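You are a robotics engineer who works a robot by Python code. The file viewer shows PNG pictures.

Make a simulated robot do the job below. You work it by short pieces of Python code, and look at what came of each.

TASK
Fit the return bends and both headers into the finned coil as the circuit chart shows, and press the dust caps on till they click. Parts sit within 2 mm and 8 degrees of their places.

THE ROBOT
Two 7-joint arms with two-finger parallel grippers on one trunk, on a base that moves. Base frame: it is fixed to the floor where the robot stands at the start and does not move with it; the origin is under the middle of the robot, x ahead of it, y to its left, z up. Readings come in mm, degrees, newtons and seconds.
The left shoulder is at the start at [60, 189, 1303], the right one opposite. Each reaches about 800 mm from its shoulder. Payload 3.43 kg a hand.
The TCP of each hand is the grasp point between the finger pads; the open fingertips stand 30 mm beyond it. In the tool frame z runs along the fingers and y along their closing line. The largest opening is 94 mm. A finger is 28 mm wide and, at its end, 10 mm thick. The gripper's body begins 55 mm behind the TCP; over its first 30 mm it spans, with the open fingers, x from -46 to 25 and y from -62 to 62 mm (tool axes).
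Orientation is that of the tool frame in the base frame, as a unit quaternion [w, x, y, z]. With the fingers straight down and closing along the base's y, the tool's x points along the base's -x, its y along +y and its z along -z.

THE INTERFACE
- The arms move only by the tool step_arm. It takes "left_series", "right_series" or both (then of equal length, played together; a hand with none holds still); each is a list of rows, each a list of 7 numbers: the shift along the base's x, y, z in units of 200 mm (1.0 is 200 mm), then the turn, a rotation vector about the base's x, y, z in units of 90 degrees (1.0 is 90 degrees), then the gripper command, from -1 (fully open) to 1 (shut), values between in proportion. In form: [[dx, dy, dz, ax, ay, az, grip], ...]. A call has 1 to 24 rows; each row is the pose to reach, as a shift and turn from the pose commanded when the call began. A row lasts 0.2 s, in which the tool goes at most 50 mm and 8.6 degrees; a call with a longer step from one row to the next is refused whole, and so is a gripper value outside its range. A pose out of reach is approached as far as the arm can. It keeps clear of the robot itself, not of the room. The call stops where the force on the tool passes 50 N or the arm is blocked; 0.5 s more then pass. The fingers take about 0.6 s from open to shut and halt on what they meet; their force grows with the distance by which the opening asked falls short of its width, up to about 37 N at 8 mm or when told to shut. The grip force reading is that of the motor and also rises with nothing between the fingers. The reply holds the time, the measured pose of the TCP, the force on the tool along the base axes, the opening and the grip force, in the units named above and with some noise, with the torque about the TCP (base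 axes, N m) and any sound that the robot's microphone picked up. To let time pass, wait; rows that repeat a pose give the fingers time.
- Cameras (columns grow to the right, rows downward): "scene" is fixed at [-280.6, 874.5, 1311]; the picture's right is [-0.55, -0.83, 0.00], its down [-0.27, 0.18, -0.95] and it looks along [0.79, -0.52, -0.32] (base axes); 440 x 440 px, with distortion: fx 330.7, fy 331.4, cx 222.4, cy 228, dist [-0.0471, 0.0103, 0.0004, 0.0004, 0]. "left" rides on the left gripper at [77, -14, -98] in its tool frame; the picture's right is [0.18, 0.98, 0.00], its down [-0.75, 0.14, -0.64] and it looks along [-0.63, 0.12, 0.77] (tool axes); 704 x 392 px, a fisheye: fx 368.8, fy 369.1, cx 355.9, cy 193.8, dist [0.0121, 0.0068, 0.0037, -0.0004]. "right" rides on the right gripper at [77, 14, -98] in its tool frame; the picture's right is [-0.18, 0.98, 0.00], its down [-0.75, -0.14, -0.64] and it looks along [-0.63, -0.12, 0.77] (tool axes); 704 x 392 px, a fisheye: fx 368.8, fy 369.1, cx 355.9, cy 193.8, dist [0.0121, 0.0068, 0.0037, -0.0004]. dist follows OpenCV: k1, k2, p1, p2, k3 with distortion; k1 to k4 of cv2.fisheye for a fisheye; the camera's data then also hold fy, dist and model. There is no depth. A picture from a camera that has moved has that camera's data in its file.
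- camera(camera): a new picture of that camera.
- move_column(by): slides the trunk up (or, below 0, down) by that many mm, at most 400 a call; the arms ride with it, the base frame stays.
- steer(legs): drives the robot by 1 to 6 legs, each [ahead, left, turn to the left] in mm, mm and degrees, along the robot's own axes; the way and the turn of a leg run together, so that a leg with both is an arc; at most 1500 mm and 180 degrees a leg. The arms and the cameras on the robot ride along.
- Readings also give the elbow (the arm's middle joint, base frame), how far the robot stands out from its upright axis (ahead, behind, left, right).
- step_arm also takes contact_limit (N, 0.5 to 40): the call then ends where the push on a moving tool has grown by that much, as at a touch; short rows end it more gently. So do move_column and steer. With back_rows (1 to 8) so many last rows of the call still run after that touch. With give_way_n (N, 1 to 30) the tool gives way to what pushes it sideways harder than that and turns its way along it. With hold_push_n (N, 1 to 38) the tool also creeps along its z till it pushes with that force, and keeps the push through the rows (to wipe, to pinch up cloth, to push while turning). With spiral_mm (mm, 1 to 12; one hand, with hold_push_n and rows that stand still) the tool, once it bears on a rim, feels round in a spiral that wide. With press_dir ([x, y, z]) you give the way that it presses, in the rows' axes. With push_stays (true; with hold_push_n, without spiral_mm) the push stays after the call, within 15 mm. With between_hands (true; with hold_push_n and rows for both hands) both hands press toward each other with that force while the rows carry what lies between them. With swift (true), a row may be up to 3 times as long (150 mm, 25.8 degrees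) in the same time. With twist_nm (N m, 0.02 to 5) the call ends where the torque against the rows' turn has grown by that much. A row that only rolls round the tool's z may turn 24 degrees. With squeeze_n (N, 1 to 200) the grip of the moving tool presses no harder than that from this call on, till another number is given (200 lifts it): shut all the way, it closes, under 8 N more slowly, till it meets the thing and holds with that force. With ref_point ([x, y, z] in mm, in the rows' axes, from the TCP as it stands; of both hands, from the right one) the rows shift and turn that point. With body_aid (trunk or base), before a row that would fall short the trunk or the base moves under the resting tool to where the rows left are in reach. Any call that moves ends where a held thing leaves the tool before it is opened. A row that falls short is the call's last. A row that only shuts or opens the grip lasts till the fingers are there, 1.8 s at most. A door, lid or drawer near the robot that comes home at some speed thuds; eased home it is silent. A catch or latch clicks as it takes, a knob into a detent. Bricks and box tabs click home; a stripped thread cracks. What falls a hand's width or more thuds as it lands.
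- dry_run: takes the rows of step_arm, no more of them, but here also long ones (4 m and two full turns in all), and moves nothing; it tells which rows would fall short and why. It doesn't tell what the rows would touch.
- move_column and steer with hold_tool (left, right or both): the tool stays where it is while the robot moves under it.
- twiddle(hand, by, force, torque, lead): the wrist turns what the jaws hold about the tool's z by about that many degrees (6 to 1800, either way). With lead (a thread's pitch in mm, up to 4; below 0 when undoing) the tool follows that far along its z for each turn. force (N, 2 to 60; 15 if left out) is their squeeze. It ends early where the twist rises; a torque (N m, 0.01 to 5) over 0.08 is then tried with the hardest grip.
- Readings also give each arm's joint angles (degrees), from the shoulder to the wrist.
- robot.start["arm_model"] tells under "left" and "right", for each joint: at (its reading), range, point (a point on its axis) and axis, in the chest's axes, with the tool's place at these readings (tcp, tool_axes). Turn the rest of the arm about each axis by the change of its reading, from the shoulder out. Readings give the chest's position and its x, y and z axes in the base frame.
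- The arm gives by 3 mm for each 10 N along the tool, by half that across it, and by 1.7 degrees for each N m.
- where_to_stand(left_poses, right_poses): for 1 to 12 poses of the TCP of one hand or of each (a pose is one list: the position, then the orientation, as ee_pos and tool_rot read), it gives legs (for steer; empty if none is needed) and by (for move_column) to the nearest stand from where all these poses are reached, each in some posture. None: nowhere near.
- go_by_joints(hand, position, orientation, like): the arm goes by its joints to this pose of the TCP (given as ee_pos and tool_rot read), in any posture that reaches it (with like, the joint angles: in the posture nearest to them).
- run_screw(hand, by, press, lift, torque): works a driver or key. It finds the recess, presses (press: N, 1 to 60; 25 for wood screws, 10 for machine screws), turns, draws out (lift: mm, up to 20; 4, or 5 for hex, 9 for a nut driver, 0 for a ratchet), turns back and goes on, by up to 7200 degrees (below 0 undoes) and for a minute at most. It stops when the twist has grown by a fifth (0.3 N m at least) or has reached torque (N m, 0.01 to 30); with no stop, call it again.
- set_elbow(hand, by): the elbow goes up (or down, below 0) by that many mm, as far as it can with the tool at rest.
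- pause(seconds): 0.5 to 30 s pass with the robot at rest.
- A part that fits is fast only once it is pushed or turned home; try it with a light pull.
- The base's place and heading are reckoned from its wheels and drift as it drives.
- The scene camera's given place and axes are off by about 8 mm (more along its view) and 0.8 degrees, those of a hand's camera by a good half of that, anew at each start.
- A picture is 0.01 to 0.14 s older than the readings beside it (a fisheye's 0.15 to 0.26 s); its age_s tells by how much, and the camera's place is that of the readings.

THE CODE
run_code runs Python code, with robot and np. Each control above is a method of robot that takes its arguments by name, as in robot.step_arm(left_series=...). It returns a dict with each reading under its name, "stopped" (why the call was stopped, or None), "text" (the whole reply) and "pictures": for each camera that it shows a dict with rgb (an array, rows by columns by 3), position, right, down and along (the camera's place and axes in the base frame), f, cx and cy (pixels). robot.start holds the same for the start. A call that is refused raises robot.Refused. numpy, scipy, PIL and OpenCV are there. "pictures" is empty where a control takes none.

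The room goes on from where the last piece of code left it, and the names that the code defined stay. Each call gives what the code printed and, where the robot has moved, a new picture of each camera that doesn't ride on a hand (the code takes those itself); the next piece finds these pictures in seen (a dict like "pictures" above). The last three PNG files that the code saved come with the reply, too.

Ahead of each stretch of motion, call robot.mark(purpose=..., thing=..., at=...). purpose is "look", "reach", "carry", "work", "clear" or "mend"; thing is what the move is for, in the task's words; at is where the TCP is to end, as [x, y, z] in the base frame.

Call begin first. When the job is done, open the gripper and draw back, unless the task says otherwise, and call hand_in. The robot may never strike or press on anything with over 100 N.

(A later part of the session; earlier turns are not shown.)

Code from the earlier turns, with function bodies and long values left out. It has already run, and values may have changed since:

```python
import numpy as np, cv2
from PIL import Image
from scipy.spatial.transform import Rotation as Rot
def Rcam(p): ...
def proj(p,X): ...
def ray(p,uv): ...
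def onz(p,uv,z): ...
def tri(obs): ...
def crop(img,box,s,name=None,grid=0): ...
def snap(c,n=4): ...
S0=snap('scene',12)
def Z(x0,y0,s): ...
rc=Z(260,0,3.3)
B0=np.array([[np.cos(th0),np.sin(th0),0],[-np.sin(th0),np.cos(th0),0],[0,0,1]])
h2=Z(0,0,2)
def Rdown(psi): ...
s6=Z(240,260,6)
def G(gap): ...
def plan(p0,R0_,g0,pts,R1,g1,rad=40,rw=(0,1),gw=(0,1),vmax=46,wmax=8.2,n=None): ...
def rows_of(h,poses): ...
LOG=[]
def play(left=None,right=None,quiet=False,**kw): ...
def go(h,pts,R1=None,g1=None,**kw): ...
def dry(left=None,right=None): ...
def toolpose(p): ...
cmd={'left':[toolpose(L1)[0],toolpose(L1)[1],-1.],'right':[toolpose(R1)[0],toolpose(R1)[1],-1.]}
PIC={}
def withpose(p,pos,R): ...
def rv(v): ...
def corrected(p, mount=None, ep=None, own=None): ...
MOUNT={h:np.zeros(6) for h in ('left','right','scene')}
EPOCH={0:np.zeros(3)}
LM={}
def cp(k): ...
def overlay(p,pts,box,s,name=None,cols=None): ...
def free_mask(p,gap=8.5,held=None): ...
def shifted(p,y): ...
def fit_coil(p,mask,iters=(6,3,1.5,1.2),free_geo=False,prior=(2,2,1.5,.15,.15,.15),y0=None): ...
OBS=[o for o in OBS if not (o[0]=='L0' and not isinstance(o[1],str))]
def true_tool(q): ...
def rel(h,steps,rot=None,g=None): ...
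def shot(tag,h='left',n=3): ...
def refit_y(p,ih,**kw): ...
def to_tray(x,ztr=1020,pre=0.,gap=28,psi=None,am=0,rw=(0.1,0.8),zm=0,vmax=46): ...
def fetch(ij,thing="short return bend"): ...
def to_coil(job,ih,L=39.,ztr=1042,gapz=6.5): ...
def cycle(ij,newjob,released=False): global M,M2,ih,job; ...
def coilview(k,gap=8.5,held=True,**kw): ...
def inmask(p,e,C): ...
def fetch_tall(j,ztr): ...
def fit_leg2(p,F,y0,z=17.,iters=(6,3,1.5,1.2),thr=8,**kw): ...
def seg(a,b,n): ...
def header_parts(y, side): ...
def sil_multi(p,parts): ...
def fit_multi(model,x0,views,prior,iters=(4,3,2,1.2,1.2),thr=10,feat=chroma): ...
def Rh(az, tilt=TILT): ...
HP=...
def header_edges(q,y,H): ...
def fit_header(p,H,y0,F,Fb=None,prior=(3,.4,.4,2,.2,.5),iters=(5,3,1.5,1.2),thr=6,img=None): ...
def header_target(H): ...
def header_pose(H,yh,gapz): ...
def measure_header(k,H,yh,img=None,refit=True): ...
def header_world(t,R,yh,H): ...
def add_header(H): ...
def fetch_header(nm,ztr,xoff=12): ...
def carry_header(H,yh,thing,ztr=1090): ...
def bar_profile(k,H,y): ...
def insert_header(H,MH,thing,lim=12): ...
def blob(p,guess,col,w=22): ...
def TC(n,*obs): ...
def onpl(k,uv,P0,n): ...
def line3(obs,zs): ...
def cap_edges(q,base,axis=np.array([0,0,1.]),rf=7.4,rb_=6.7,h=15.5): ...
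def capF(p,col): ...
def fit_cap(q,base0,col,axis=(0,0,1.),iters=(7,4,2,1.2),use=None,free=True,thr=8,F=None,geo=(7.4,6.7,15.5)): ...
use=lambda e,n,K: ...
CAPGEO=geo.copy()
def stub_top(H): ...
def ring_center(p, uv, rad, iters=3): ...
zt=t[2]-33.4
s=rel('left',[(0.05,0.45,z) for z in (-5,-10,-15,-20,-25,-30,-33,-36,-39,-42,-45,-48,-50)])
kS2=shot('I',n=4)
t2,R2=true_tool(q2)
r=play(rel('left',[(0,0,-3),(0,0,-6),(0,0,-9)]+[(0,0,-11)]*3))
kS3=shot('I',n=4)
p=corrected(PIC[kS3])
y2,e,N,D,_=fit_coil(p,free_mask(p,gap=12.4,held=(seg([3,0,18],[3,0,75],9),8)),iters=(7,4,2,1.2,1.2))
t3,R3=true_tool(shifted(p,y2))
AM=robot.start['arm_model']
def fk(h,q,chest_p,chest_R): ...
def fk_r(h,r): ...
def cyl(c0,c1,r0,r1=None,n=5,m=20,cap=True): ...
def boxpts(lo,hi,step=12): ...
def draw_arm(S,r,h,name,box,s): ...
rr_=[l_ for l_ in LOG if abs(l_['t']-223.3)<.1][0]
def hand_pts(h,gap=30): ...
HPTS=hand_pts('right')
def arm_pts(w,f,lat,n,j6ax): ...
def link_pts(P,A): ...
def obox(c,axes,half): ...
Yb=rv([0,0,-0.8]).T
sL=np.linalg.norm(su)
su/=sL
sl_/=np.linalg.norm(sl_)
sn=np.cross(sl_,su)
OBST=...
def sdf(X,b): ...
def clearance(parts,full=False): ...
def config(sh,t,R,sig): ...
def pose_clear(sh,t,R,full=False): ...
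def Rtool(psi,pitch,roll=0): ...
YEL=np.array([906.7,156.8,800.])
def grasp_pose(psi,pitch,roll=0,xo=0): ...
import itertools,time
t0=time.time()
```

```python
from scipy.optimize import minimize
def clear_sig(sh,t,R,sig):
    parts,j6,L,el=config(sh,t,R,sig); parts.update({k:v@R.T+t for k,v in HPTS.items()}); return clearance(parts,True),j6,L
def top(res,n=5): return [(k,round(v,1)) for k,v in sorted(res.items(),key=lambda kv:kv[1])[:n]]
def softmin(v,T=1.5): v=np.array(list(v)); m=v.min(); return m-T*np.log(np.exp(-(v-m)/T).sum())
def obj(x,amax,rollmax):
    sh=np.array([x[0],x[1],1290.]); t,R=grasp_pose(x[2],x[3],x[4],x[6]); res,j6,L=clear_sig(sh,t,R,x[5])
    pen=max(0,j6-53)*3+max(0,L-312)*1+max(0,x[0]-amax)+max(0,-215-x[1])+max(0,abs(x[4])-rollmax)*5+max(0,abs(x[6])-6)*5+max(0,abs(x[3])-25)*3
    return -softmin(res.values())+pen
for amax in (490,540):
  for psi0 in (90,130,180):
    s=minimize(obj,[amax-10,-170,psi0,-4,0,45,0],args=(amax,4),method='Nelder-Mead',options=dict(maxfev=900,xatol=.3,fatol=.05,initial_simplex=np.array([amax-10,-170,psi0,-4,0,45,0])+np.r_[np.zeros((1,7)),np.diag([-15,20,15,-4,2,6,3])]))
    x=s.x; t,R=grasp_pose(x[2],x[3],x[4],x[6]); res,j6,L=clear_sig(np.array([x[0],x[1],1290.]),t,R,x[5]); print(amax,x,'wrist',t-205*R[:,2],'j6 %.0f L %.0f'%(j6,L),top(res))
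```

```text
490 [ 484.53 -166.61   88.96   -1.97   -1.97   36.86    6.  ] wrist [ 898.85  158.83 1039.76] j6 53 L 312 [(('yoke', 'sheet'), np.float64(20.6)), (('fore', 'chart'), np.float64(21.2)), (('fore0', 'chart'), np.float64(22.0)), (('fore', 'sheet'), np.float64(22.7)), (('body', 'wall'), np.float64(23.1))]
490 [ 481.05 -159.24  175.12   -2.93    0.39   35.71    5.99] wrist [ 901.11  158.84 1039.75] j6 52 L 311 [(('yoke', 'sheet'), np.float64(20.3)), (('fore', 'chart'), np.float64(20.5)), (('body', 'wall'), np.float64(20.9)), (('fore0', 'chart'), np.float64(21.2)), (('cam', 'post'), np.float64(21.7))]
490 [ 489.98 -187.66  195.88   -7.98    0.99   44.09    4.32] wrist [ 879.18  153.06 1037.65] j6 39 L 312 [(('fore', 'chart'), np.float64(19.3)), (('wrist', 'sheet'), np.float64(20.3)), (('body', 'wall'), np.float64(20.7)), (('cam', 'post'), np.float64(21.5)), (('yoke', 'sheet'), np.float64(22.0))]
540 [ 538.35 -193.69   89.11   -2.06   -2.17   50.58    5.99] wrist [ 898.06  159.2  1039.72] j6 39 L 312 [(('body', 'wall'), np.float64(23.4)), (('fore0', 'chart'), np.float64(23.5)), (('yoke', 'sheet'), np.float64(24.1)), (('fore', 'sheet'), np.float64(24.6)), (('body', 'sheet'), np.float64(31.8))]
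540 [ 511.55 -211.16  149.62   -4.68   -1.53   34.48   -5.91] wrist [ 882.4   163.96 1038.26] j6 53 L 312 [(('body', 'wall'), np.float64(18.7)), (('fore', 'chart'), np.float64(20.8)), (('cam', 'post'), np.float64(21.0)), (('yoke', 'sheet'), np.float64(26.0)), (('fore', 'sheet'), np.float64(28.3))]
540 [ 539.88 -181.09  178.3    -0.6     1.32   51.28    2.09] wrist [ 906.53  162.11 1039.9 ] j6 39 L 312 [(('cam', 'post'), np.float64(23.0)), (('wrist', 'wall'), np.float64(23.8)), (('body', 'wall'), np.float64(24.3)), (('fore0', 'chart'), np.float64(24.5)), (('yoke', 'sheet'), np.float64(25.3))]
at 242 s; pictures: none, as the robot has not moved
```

```python
TC('shelf corner',('S0',s6(445,541)),('R0',rc(178,178))); TC('leg foot',('S0',s6(488,880)),('R0',rc(185,25)))
crop(PIC['S3']['rgb'],(200,250,440,440),5.5,'a.png',20)
SH=np.array([495.,-170,1295.])
def wc(t,R,sh=None):
    sh=SH if sh is None else sh
    res=clearance({k:v@R.T+t for k,v in HPTS.items()},True); feas=[];Ls=[]
    for sig in np.arange(28,80,2.):
        w=t-205*R[:,2]; d=(w-sh)[:2]; e=np.r_[d/np.linalg.norm(d),0]; s=np.radians(sig); f=e*np.cos(s)-np.array([0,0,np.sin(s)]); n=e*np.sin(s)+np.array([0,0,np.cos(s)])
        j6=np.degrees(np.arccos(f@R[:,2])); L=np.linalg.norm(w-270.5*f-34.6*n-sh)
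        if j6<=54.5: Ls.append((L,sig))
        if j6<=54.5 and L<=321: feas.append(sig)
    for sig in ({feas[0],feas[-1]} if feas else [min(Ls)[1]]):
        for k,v in clearance(config(sh,t,R,sig)[0],True).items(): res[k]=min(res.get(k,1e9),v)
    return res,feas,min(Ls)[0]
prev=np.array([906.7,151,90,-2,-2.]); t0=time.time()
for z in (835,870,910,950,990,1030,1070,1100,1130):
    def f(x):
        res,feas,L=wc(np.array([x[0],x[1],z]),Rtool(*x[2:])); return -softmin([min(v,45) for v in res.values()],2)+max(0,L-310)+np.sum(((x-prev)/[12,12,8,2,2])**2)*.3
    if z>835: x=minimize(f,prev,method='Nelder-Mead',options=dict(maxfev=160,initial_simplex=prev+np.r_[np.zeros((1,5)),np.diag([-8,8,8,2,2])])).x
    else: x=prev
    res,feas,L=wc(np.array([x[0],x[1],z]),Rtool(*x[2:])); print(z,x,feas[:1],feas[-1:],round(L),top(res,4)); prev=x
print(time.time()-t0)
```

```text
shelf corner [ 454.85 -382.74  281.83] [-0.3 -0.2 -0.4 -0.5]
leg foot [ 381.59 -368.84   -7.97] [-0.8 -0.3 -0.8 -0.9]
835 [906.7 151.   90.   -2.   -2. ] [np.float64(36.0)] [np.float64(46.0)] 308 [(('fore0', 'chart'), np.float64(15.1)), (('yoke', 'sheet'), np.float64(19.3)), (('fore', 'sheet'), np.float64(21.1)), (('body', 'wall'), np.float64(21.7))]
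870 [904.12 151.75  88.83  -0.36   0.74] [np.float64(38.0)] [np.float64(48.0)] 300 [(('fore0', 'chart'), np.float64(20.7)), (('body', 'wall'), np.float64(21.6)), (('body', 'sheet'), np.float64(22.7)), (('wrist', 'wall'), np.float64(24.4))]
910 [895.72 155.62  82.9    1.73   3.06] [np.float64(38.0)] [np.float64(50.0)] 288 [(('fore0', 'chart'), np.float64(23.3)), (('body', 'sheet'), np.float64(24.6)), (('body', 'wall'), np.float64(24.8)), (('wrist', 'wall'), np.float64(26.0))]
950 [891.84 163.17  83.04   4.26   4.45] [np.float64(36.0)] [np.float64(50.0)] 279 [(('fore0', 'chart'), np.float64(24.3)), (('body', 'sheet'), np.float64(25.1)), (('wrist', 'wall'), np.float64(26.6)), (('body', 'wall'), np.float64(27.2))]
990 [884.19 174.04  84.72   8.02   4.83] [np.float64(36.0)] [np.float64(48.0)] 274 [(('body', 'sheet'), np.float64(31.8)), (('fore', 'chart'), np.float64(32.4)), (('fore0', 'chart'), np.float64(33.4)), (('wrist', 'wall'), np.float64(34.3))]
1030 [879.54 176.23  87.92  11.35   5.01] [np.float64(34.0)] [np.float64(48.0)] 267 [(('fore', 'chart'), np.float64(36.7)), (('body', 'sheet'), np.float64(37.5)), (('wrist', 'wall'), np.float64(37.8)), (('body', 'wall'), np.float64(40.4))]
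1070 [875.25 170.22  87.3   11.95   4.85] [np.float64(34.0)] [np.float64(46.0)] 269 [(('fore', 'chart'), np.float64(42.6)), (('wrist', 'wall'), np.float64(43.4)), (('body', 'wall'), np.float64(44.8)), (('body', 'post'), np.float64(47.6))]
1100 [874.2  170.2   86.96  11.96   4.75] [np.float64(34.0)] [np.float64(42.0)] 280 [(('wrist', 'wall'), np.float64(45.0)), (('body', 'wall'), np.float64(46.0)), (('body', 'post'), np.float64(46.4)), (('fore', 'chart'), np.float64(52.1))]
1130 [874.2  170.2   86.96  11.96   4.75] [np.float64(34.0)] [np.float64(40.0)] 295 [(('wrist', 'wall'), np.float64(45.0)), (('body', 'wall'), np.float64(46.0)), (('body', 'post'), np.float64(46.4)), (('body', 'chart'), np.float64(54.3))]
14.743104934692383
at 242 s; pictures: a.png
```

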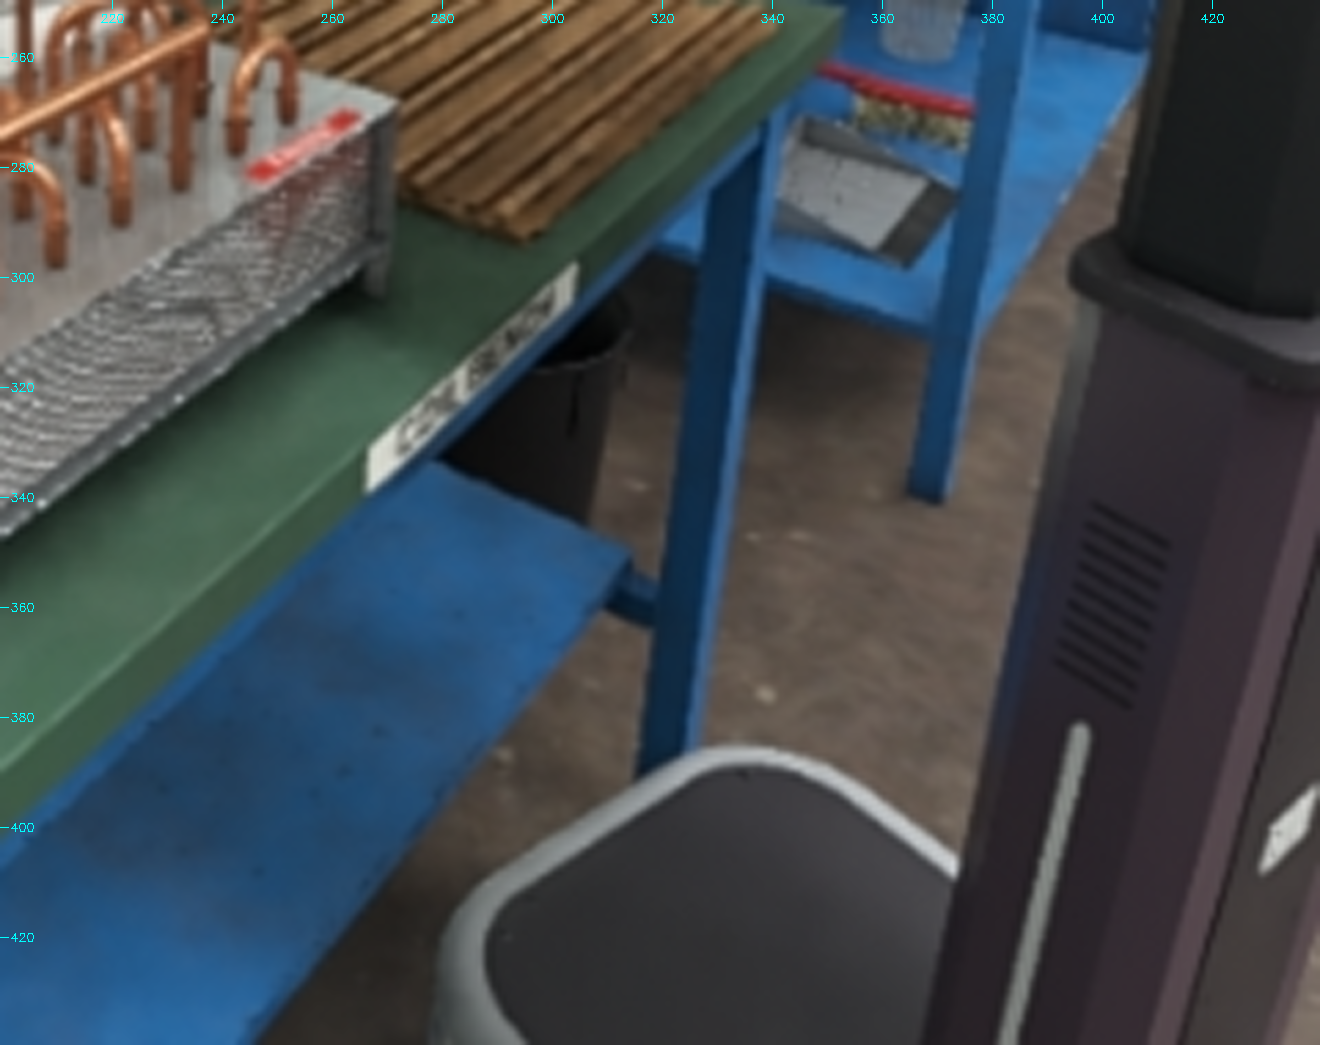

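```python
z5=Z(200,250,5.5); q0=cp('S0'); q3=corrected(PIC['S3']); sh=B0@np.array([182.,-1,0])
X,e=tri([(q0,s6(808,966)),(withpose(q3,q3['position']-sh,Rcam(q3)),z5(748,775))]); print('screw on base',B0.T@X,e)
c0=B0@np.array([180.,-1,0])
for z in (170,190,210): print(z,[(B0.T@(onz(q3,z5(*u),z)[0]-c0))[:2].round().tolist() for u in [(445,925),(560,830),(742,746),(950,855)]])
# column's front-right edge, taking it 60 mm right or left of the middle
for u in [(1071,268),(1090,340),(930,1000)]:
    d=B0.T@ray(q3,z5(*u))[0]; o=B0.T@(q3['position']-c0)
    print([ (o+d*(yy-o[1])/d[1]).round().tolist() for yy in (-60,0,60)])
for sh_ in [(495,-170),(505,-185),(515,-195),(520,-180),(535,-195)]:
    for zs in (1290,):
        SH=np.array([*sh_,zs],float); o=[]
        for z,x0 in ((835,None),(870,[904,152,89,-.5,.5]),(910,[896,156,84,1.5,3])):
            if x0 is None:
                f=lambda x:(lambda res,feas,L:-softmin(res.values(),1.5)+max(0,L-312)+max(0,abs(x[2])-3.5)*5)(*wc(*grasp_pose(x[0],x[1],x[2],5)))
                x=minimize(f,[90,-2,-2],method='Nelder-Mead',options=dict(maxfev=70,initial_simplex=np.array([90,-2,-2])+np.r_[np.zeros((1,3)),np.diag([-6,2,2])])).x
                res,feas,L=wc(*grasp_pose(x[0],x[1],x[2],5)); print(sh_,zs,x,round(L),feas[:1],feas[-1:],top(res,4))
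```

```text
screw on base [ 176.74 -146.43  232.47] [array([-0.1,  0.1]), array([ 0.1, -0.1])]
170 [[247.0, 101.0], [262.0, -35.0], [238.0, -226.0], [74.0, -269.0]]
190 [[234.0, 114.0], [249.0, -19.0], [226.0, -207.0], [64.0, -249.0]]
210 [[222.0, 128.0], [236.0, -4.0], [214.0, -187.0], [55.0, -229.0]]
[[-22.0, -60.0, 801.0], [-50.0, -0.0, 834.0], [-78.0, 60.0, 867.0]]
[[-40.0, -60.0, 764.0], [-67.0, -0.0, 800.0], [-94.0, 60.0, 835.0]]
[[-31.0, -60.0, 262.0], [-59.0, -0.0, 330.0], [-86.0, 60.0, 398.0]]
(495, -170) 1290 [89.69 -1.63 -0.7 ] 310 [np.float64(38.0)] [np.float64(44.0)] [(('fore0', 'chart'), np.float64(17.2)), (('yoke', 'sheet'), np.float64(18.1)), (('fore', 'sheet'), np.float64(19.9)), (('body', 'wall'), np.float64(21.0))]
(505, -185) 1290 [88.63 -2.22 -2.13] 309 [np.float64(36.0)] [np.float64(44.0)] [(('fore0', 'chart'), np.float64(19.4)), (('yoke', 'sheet'), np.float64(20.3)), (('fore', 'sheet'), np.float64(22.0)), (('body', 'wall'), np.float64(23.2))]
(515, -195) 1290 [89.22 -2.89 -2.18] 311 [np.float64(38.0)] [np.float64(44.0)] [(('fore0', 'chart'), np.float64(20.7)), (('yoke', 'sheet'), np.float64(21.9)), (('fore', 'sheet'), np.float64(23.2)), (('body', 'wall'), np.float64(23.4))]
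(520, -180) 1290 [89.19 -3.42  0.27] 308 [np.float64(40.0)] [np.float64(46.0)] [(('body', 'wall'), np.float64(19.9)), (('fore0', 'chart'), np.float64(20.0)), (('yoke', 'sheet'), np.float64(22.3)), (('fore', 'sheet'), np.float64(22.6))]
(535, -195) 1290 [89.2  -3.98 -0.95] 303 [np.float64(38.0)] [np.float64(48.0)] [(('fore0', 'chart'), np.float64(21.5)), (('body', 'wall'), np.float64(21.7)), (('yoke', 'sheet'), np.float64(23.3)), (('fore', 'sheet'), np.float64(23.5))]
at 242 s; pictures: none, as the robot has not moved
```

```python
print([onz(corrected(PIC[k]),u,800)[0] for k,u in [('C53',h2(247,268)),('C53',h2(216,20)),('A0',h2(884,20)),('A0',h2(745,490)),('H50',h2(443,30)),('H50',h2(458,490))]])
robot.mark(purpose="clear",thing="red dust cap",at=[215,505,1150])
s=rel('left',[(0,0,5),(0,0,9),(0,0,9)]); s+=[(s[-1][0],s[-1][1],G(30))]
r=play(s)
p=cmd['left'][0]
s=go('left',[p+[0,0,60],np.array([215,515,1150.])],rad=35)
print(dry(s)); r=play(s); print(r['stands out'],r['left_joint angles'],r['robot x, y, heading'],r['chest position'])
kL=shot('V',n=5); crop(PIC[kL]['rgb'],(0,0,704,392),2,'a.png',50)
PIC['S4']=snap('scene',8); crop(PIC['S4']['rgb'],(100,215,270,345),8,'b.png',20);
```

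```text
[array([ 355.84, -411.57,  800.  ]), array([ 356.91, -338.62,  800.  ]), array([361.53,  -6.84, 800.  ]), array([363.69, 329.22, 800.  ]), array([367.31, 415.67, 800.  ]), array([363.18, 137.6 , 800.  ])]
left t 243.2 pos [ 460.1   489.82 1052.3 ] F [0.25 0.13 0.4 ] T [ 0.03 -0.   -0.01] gap 30.2 0.2 | stop: None ["left joints allow a turn about the tool's z of: [60.0, -280.0]"]
every row is in reach
left t 245.2 pos [ 364.99  418.94 1149.9 ] F [-0.03  0.54  0.7 ] T [-0.01 -0.01  0.02] gap 30.2 0.1 | stop: None ["left joints allow a turn about the tool's z of: [50.0, -290.0]"]
[243.0, 233.0, 569.0, 504.0] [94.7, 15.8, 13.2, 118.1, -0.2, 32.9, -121.0] [177.2, -1.3, -0.3] [179.3, -0.8, 1289.7]
at 245 s; pictures: scene, a.png, b.png
```

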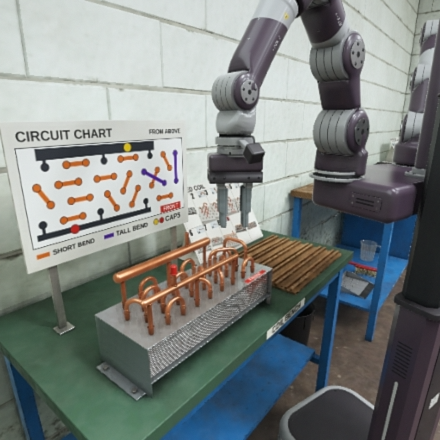

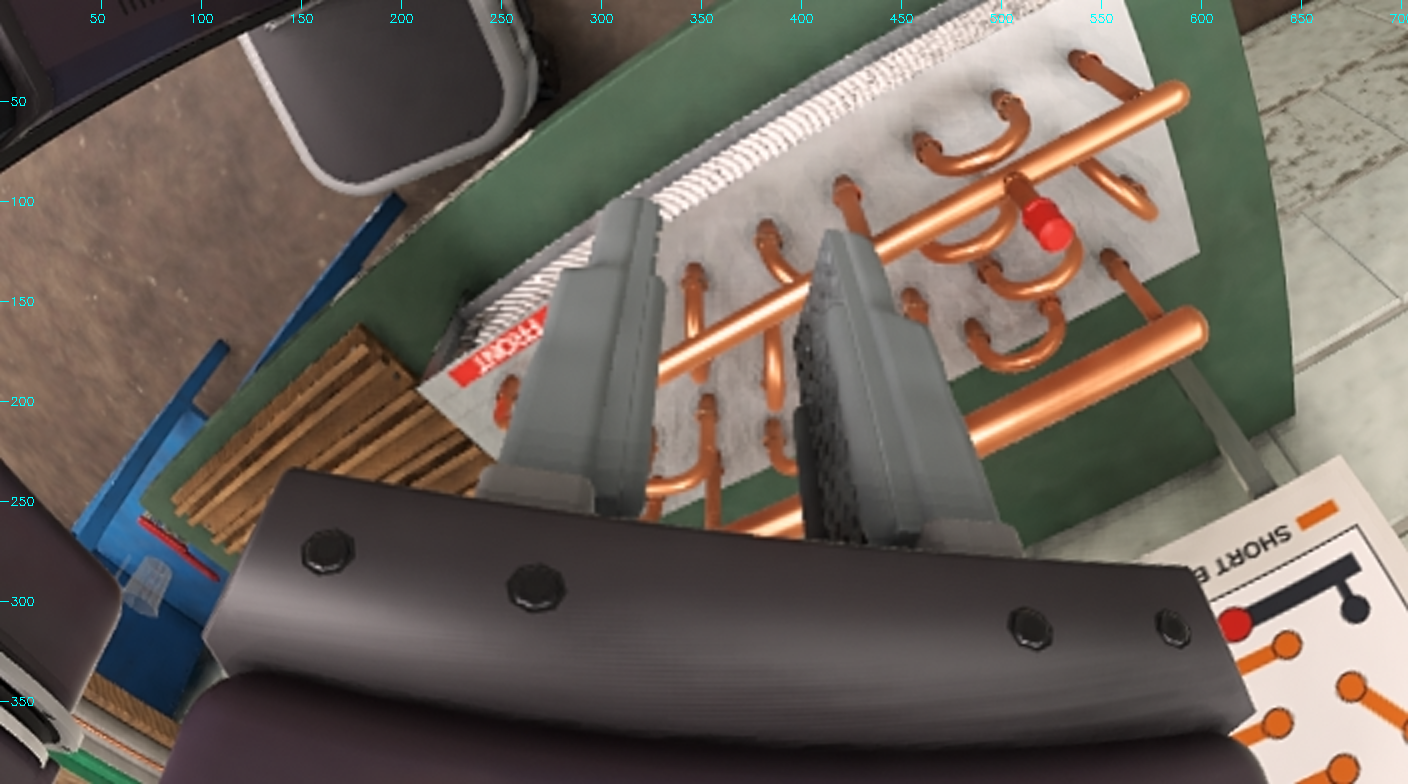

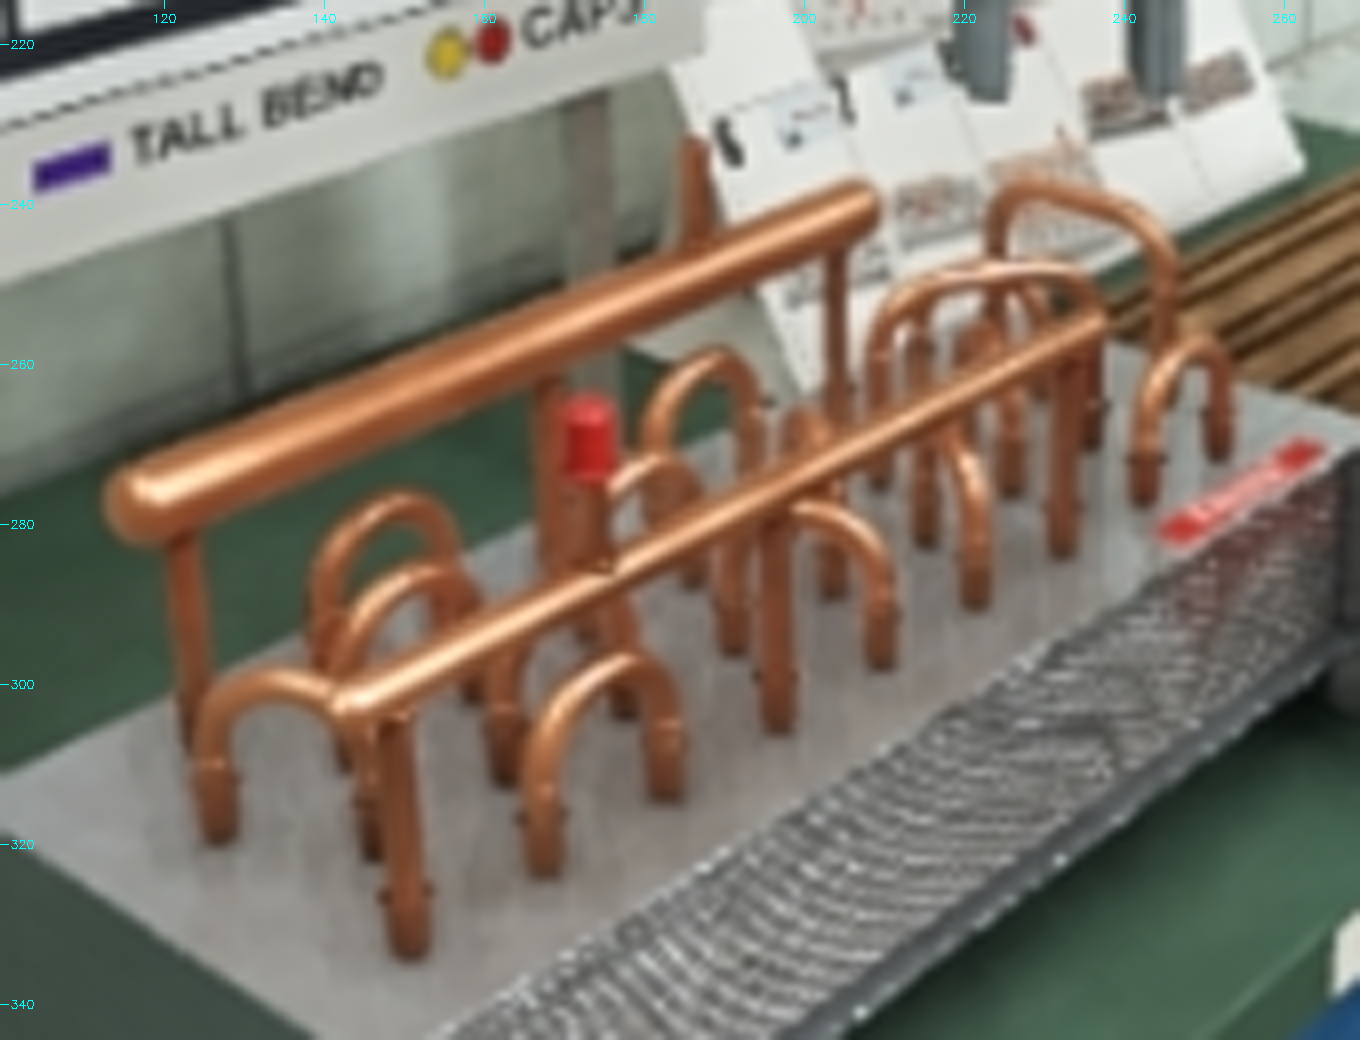

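```python
import inspect
import dis
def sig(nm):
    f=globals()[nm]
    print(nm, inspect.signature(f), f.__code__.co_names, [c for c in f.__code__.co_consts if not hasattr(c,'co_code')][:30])
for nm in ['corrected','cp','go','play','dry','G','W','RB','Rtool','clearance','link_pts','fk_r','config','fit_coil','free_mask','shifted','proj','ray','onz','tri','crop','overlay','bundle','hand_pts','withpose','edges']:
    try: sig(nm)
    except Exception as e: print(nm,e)
print(OBST if not isinstance(OBST,dict) else {k:type(v) for k,v in OBST.items()})
print(EPOCH, MOUNT, SH, YEL, CAPGEO)
print(LM.keys())
print(cmd)
print(HP['thick'])
S=snap('scene',2); print(S['reading'])
```

```text
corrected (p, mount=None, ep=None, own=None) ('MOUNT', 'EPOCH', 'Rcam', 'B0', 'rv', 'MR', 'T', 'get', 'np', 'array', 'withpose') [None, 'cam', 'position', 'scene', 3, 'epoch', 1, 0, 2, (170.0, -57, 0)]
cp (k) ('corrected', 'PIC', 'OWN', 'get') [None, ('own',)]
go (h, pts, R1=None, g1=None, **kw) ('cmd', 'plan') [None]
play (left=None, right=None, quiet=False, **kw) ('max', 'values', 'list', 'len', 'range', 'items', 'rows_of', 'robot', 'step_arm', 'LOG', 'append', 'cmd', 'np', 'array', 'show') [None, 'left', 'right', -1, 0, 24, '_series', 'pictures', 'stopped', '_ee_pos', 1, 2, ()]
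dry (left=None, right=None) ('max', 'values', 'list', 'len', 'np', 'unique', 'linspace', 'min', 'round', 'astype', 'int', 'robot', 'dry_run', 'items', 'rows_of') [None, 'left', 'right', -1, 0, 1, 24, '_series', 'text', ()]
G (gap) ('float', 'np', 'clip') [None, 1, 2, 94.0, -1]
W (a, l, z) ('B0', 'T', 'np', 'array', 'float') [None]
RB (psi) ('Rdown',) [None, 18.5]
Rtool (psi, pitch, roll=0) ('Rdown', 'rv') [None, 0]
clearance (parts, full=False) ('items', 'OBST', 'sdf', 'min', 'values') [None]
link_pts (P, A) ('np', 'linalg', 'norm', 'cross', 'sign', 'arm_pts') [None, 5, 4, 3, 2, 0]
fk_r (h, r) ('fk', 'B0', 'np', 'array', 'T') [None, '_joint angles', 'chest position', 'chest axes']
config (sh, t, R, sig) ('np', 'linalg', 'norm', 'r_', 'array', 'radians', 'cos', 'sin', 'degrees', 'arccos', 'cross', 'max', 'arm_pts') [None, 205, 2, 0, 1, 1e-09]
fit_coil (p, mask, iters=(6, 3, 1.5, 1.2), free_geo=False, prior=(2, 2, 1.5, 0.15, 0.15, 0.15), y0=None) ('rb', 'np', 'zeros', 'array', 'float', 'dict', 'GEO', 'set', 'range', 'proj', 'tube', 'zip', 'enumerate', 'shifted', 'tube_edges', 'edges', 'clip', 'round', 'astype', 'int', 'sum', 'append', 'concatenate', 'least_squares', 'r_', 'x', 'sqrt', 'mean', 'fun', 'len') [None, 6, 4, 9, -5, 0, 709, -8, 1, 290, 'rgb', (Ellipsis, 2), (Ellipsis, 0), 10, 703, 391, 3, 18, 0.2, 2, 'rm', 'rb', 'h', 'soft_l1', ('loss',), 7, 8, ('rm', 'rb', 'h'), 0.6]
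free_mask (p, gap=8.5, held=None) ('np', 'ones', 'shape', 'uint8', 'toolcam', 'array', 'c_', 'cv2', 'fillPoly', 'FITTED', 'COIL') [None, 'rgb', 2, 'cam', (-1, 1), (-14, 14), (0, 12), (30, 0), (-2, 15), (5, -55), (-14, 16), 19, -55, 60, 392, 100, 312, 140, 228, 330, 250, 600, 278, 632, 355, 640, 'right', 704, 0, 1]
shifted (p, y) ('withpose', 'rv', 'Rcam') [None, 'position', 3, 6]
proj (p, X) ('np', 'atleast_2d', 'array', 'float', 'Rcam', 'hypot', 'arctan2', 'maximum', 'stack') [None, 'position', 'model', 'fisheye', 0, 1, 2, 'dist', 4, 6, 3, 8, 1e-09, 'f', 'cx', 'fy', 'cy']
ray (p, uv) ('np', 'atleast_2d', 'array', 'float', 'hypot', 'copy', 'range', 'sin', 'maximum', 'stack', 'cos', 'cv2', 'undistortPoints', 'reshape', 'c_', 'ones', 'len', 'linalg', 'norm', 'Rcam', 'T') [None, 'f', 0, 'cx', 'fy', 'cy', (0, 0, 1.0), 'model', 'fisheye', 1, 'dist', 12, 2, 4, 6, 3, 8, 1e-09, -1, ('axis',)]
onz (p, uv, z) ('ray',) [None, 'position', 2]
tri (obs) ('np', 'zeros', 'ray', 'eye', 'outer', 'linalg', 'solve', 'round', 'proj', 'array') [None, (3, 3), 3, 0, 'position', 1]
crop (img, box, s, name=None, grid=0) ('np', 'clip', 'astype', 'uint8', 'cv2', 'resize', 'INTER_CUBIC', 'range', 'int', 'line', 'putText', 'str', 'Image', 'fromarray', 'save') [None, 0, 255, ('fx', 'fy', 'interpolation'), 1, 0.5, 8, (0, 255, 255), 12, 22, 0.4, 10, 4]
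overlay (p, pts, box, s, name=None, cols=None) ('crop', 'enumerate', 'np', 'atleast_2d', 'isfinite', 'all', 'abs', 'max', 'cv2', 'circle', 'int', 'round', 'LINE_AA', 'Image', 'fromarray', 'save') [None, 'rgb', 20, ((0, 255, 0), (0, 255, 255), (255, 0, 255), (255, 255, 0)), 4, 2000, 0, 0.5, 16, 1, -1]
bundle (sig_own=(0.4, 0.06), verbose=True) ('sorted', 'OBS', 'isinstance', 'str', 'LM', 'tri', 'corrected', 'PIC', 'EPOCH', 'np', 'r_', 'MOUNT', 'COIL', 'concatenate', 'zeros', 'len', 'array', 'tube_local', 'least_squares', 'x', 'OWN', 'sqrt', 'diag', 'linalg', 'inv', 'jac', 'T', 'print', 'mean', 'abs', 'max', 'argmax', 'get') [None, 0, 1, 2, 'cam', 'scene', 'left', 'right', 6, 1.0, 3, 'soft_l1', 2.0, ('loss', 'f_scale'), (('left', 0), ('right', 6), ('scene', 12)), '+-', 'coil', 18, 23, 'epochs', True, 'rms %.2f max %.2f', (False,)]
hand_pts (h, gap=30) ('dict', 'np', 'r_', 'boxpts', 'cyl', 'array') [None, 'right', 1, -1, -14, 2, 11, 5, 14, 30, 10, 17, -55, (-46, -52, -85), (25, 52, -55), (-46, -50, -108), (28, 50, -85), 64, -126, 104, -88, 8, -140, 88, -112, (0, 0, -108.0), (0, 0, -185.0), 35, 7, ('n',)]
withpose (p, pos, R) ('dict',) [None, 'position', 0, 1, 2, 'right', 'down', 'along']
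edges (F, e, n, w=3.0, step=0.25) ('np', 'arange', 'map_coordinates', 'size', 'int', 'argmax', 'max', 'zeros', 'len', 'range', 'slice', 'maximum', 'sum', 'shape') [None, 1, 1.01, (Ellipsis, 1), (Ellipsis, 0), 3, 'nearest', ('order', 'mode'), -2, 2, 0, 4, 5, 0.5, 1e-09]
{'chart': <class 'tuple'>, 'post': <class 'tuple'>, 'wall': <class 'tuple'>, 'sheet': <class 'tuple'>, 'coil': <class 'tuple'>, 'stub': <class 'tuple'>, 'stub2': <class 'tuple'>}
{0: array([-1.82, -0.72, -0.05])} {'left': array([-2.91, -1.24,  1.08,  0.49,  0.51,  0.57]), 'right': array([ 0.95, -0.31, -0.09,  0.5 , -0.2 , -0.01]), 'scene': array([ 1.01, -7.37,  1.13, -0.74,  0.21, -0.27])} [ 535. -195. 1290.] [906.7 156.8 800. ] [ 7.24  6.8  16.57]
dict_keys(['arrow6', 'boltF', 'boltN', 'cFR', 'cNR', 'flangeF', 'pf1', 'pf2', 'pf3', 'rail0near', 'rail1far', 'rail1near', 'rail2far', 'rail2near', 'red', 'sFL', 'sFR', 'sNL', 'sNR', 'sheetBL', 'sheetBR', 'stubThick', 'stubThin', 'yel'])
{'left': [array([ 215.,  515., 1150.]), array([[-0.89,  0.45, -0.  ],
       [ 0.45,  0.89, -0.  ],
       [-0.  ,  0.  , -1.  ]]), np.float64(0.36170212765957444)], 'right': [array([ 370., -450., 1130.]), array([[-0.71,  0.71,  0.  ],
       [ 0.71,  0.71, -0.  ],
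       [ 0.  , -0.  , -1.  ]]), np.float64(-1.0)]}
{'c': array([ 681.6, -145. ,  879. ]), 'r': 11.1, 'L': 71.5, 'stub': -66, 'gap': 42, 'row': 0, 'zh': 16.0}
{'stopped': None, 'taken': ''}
at 245 s; pictures: none, as the robot has not moved
```

```python
S=snap('scene',4)
crop(S['rgb'],(0,0,440,440),2,'s.png')
print(LOG[-1])
print(OBST)
print({k:np.round(v,1) for k,v in LM.items()})
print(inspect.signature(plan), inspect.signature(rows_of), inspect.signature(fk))
k=shot('idle','right',2); crop(PIC[k]['rgb'],(0,0,704,392),1.5,'r.png')
k=shot('idle','left',2); crop(PIC[k]['rgb'],(0,0,704,392),1.5,'l.png')
```

```text
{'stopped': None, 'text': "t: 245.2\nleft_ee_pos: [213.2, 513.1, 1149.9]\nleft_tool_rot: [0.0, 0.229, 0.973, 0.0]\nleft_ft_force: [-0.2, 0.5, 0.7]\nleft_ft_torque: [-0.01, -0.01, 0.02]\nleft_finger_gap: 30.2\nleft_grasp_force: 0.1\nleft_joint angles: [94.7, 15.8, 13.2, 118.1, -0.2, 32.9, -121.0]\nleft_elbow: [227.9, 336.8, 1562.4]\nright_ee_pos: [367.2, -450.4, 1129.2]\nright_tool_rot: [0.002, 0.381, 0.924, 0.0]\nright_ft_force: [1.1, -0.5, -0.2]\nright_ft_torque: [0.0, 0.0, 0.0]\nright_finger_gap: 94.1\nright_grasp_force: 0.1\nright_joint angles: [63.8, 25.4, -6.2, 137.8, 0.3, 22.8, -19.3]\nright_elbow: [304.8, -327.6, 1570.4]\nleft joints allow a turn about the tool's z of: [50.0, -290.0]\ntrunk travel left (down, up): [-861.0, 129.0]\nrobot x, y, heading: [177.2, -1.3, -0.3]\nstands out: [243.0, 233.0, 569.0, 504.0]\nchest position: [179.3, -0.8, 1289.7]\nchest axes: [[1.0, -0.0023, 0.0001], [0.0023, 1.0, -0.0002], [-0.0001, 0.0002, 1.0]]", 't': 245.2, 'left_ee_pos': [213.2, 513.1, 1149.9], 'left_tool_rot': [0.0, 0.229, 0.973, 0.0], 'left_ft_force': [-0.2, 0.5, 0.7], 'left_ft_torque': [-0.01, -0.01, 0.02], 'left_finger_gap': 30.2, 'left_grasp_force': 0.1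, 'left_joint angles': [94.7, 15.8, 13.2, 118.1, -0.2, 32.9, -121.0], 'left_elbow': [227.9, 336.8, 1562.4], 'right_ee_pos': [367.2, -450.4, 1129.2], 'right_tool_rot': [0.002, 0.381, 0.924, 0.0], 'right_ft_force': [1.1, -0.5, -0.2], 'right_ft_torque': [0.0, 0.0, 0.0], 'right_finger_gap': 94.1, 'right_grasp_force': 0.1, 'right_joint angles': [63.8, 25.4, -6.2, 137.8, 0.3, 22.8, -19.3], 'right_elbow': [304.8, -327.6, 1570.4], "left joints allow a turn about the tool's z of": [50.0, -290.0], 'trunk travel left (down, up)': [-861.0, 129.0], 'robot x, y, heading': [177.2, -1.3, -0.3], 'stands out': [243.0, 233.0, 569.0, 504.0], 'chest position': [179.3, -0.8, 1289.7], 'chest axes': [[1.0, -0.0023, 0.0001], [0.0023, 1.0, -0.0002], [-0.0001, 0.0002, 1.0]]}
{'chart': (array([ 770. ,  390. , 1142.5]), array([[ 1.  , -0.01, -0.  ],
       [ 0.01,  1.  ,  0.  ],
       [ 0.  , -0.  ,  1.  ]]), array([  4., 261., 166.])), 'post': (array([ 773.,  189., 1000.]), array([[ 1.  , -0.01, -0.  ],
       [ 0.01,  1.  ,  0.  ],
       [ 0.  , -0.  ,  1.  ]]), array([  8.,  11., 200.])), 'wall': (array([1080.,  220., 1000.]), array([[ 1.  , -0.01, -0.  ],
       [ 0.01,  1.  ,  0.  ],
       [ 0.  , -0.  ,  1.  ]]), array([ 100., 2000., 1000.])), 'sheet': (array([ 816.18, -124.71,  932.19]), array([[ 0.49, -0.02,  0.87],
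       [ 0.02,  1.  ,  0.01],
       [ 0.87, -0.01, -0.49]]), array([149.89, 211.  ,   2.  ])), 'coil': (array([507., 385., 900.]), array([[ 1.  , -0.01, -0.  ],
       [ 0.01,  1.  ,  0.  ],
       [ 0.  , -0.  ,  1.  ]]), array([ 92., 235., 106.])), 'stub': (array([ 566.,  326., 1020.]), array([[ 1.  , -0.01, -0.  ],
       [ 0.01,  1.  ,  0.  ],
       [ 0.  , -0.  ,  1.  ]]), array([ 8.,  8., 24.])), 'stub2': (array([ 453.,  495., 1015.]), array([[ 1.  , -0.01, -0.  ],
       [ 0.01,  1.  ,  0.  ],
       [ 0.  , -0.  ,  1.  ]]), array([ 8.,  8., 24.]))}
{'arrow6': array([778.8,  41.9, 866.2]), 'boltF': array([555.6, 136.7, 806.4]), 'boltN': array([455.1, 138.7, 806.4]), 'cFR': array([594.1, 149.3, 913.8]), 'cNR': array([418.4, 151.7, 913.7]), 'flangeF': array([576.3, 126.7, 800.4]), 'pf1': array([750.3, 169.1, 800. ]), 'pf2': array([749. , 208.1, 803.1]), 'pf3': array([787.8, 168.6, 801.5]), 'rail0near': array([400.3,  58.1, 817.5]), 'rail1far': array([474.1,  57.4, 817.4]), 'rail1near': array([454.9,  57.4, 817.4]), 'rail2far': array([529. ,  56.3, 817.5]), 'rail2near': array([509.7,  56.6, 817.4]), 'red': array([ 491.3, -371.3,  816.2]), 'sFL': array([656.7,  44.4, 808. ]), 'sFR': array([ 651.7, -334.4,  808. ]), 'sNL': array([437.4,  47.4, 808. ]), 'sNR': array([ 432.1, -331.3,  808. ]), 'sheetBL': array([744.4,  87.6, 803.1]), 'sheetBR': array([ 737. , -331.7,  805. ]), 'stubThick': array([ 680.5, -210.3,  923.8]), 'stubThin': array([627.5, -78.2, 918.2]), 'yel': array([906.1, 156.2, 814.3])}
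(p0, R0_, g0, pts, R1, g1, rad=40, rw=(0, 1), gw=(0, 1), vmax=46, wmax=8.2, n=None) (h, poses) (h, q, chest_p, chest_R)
at 245 s; pictures: s.png, r.png, l.png
```

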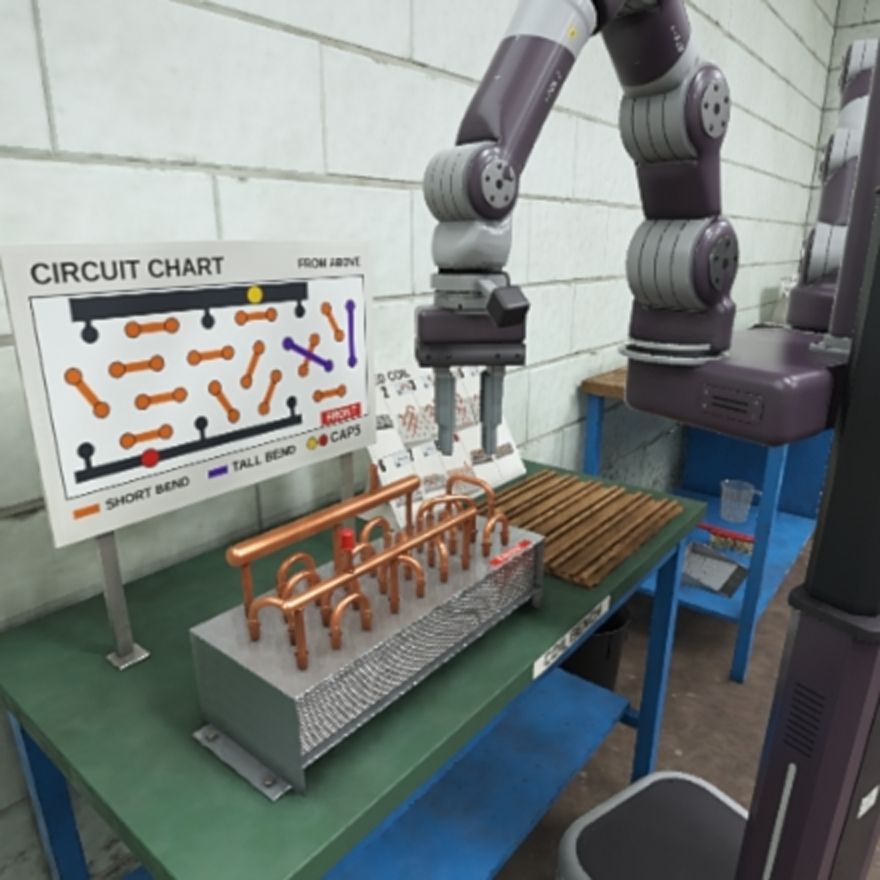

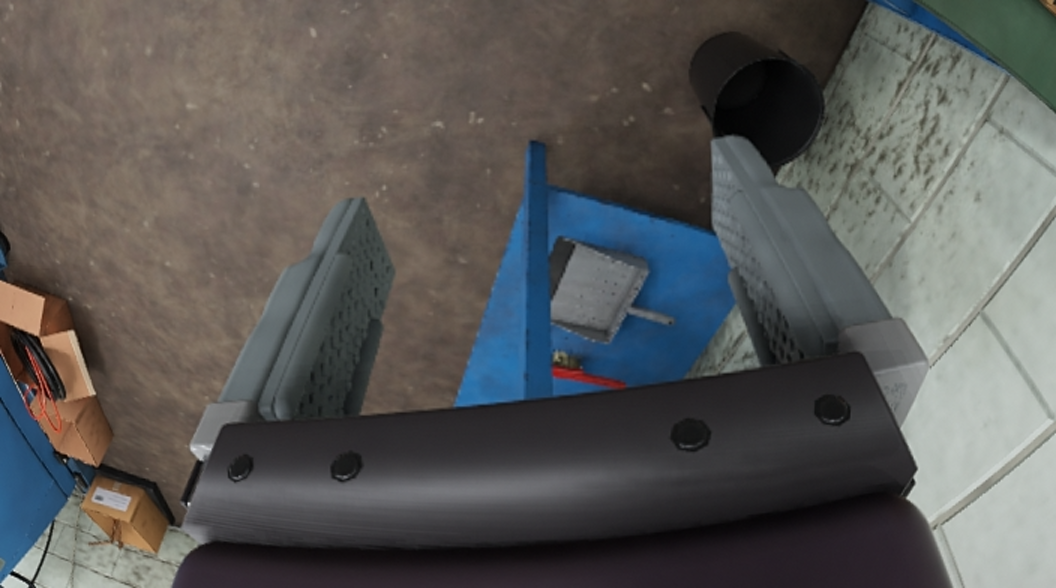

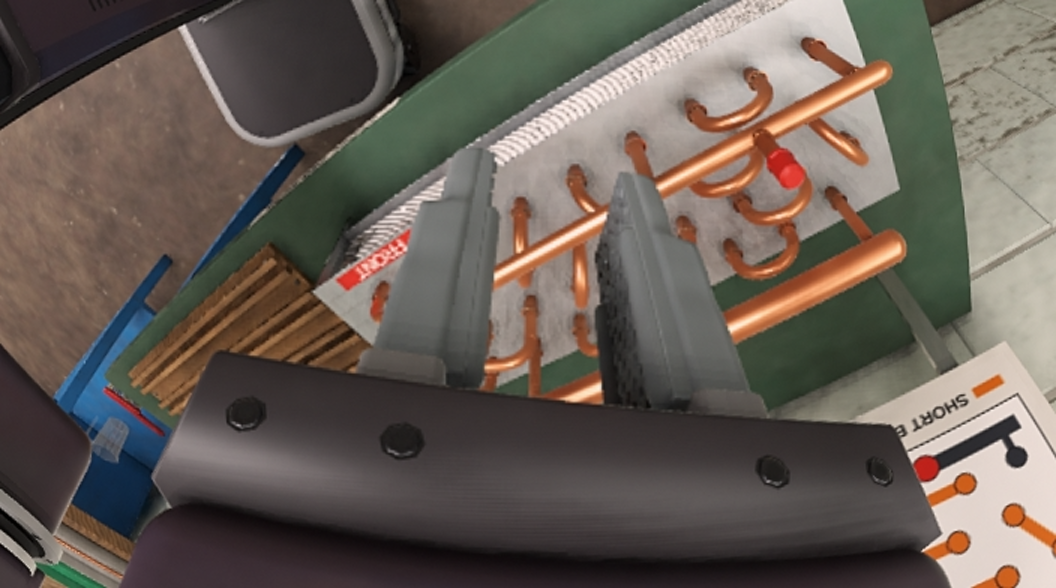

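```python
print(OBS[0])
ks=[o for o in OBS if any(isinstance(x,str) and x=='yel' for x in o)]
print(ks)
print(list(PIC.keys()))
ims=[]
for o in ks:
    k=o[0]; u=proj(cp(k),YEL+[0,0,8])[0]; print(k,u,cp(k)['position'])
    ims.append(overlay(PIC[k],[],(0,0,704,392),1) if False else crop(PIC[k]['rgb'],(0,0,704,392),1))
    cv2.circle(ims[-1],tuple(int(x) for x in u),14,(0,255,0),1)
Image.fromarray(np.concatenate(ims[:4],0)).save('y.png')
```

```text
('L0', 'sNR', array([84.88, 49.38]), 0.4)
[('L0', 'yel', array([430.5 , 244.06]), 0.6), ('R0', 'yel', array([638.44, 230.86]), 0.6), ('S0', 'yel', array([156.29, 257.  ]), 0.6), ('A0', 'yel', array([ 13.58, 106.92]), 0.6), ('L1', 'yel', array([465.08, 166.75]), 0.6)]
['A0', 'S0', 'L0', 'R0', 'L1', 'R1', 'A1', 'A2', 'A3', 'A4', 'A5', 'A6', 'A7', 'A8', 'A9', 'A10', 'B0', 'P1', 'H2', 'H3', 'I4', 'P5', 'H6', 'I7', 'P8', 'H9', 'I10', 'P11', 'H12', 'I13', 'P14', 'H15', 'I16', 'P17', 'H18', 'I19', 'P20', 'H21', 'I22', 'P23', 'H24', 'I25', 'P26', 'H27', 'I28', 'P29', 'H30', 'I31', 'P32', 'H33', 'I34', 'P35', 'H36', 'I37', 'P38', 'H39', 'I40', 'P41', 'H42', 'I43', 'P44', 'H45', 'Sh', 'I46', 'I47', 'R48', 'P49', 'H50', 'I51', 'S2', 'R52', 'C53', 'C54', 'H55', 'I56', 'I57', 'S3', 'V58', 'S4', 'idle59', 'idle60']
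L0 [430.53 241.73] [ 389.62   95.52 1279.7 ]
R0 [638.16 229.27] [ 239.78 -124.89 1227.53]
S0 [155.93 258.83] [  12.4   910.97 1312.13]
A0 [ 16.07 104.62] [ 454.02  -59.68 1167.45]
L1 [464.44 164.33] [ 562.02   37.59 1279.29]
Traceback (most recent call last):
  File "code91", line 11, in <module>
    Image.fromarray(np.concatenate(ims[:4],0)).save('y.png')
                    ~~~~~~~~~~~~~~^^^^^^^^^^^
ValueError: all the input array dimensions except for the concatenation axis must match exactly, but along dimension 1, the array at index 0 has size 704 and the array at index 2 has size 440
at 245 s; pictures: none, as the robot has not moved
```

```python
ims=[]
for k in ['L0','L1','R0']:
    u=proj(cp(k),YEL+[0,0,8])[0]
    a=crop(PIC[k]['rgb'],(0,0,704,392),1.5); cv2.circle(a,tuple(int(x*1.5) for x in u),18,(0,255,0),1); ims.append(a)
Image.fromarray(np.concatenate(ims,0)).save('y.png')
```

```text
at 245 s; pictures: y.png
```

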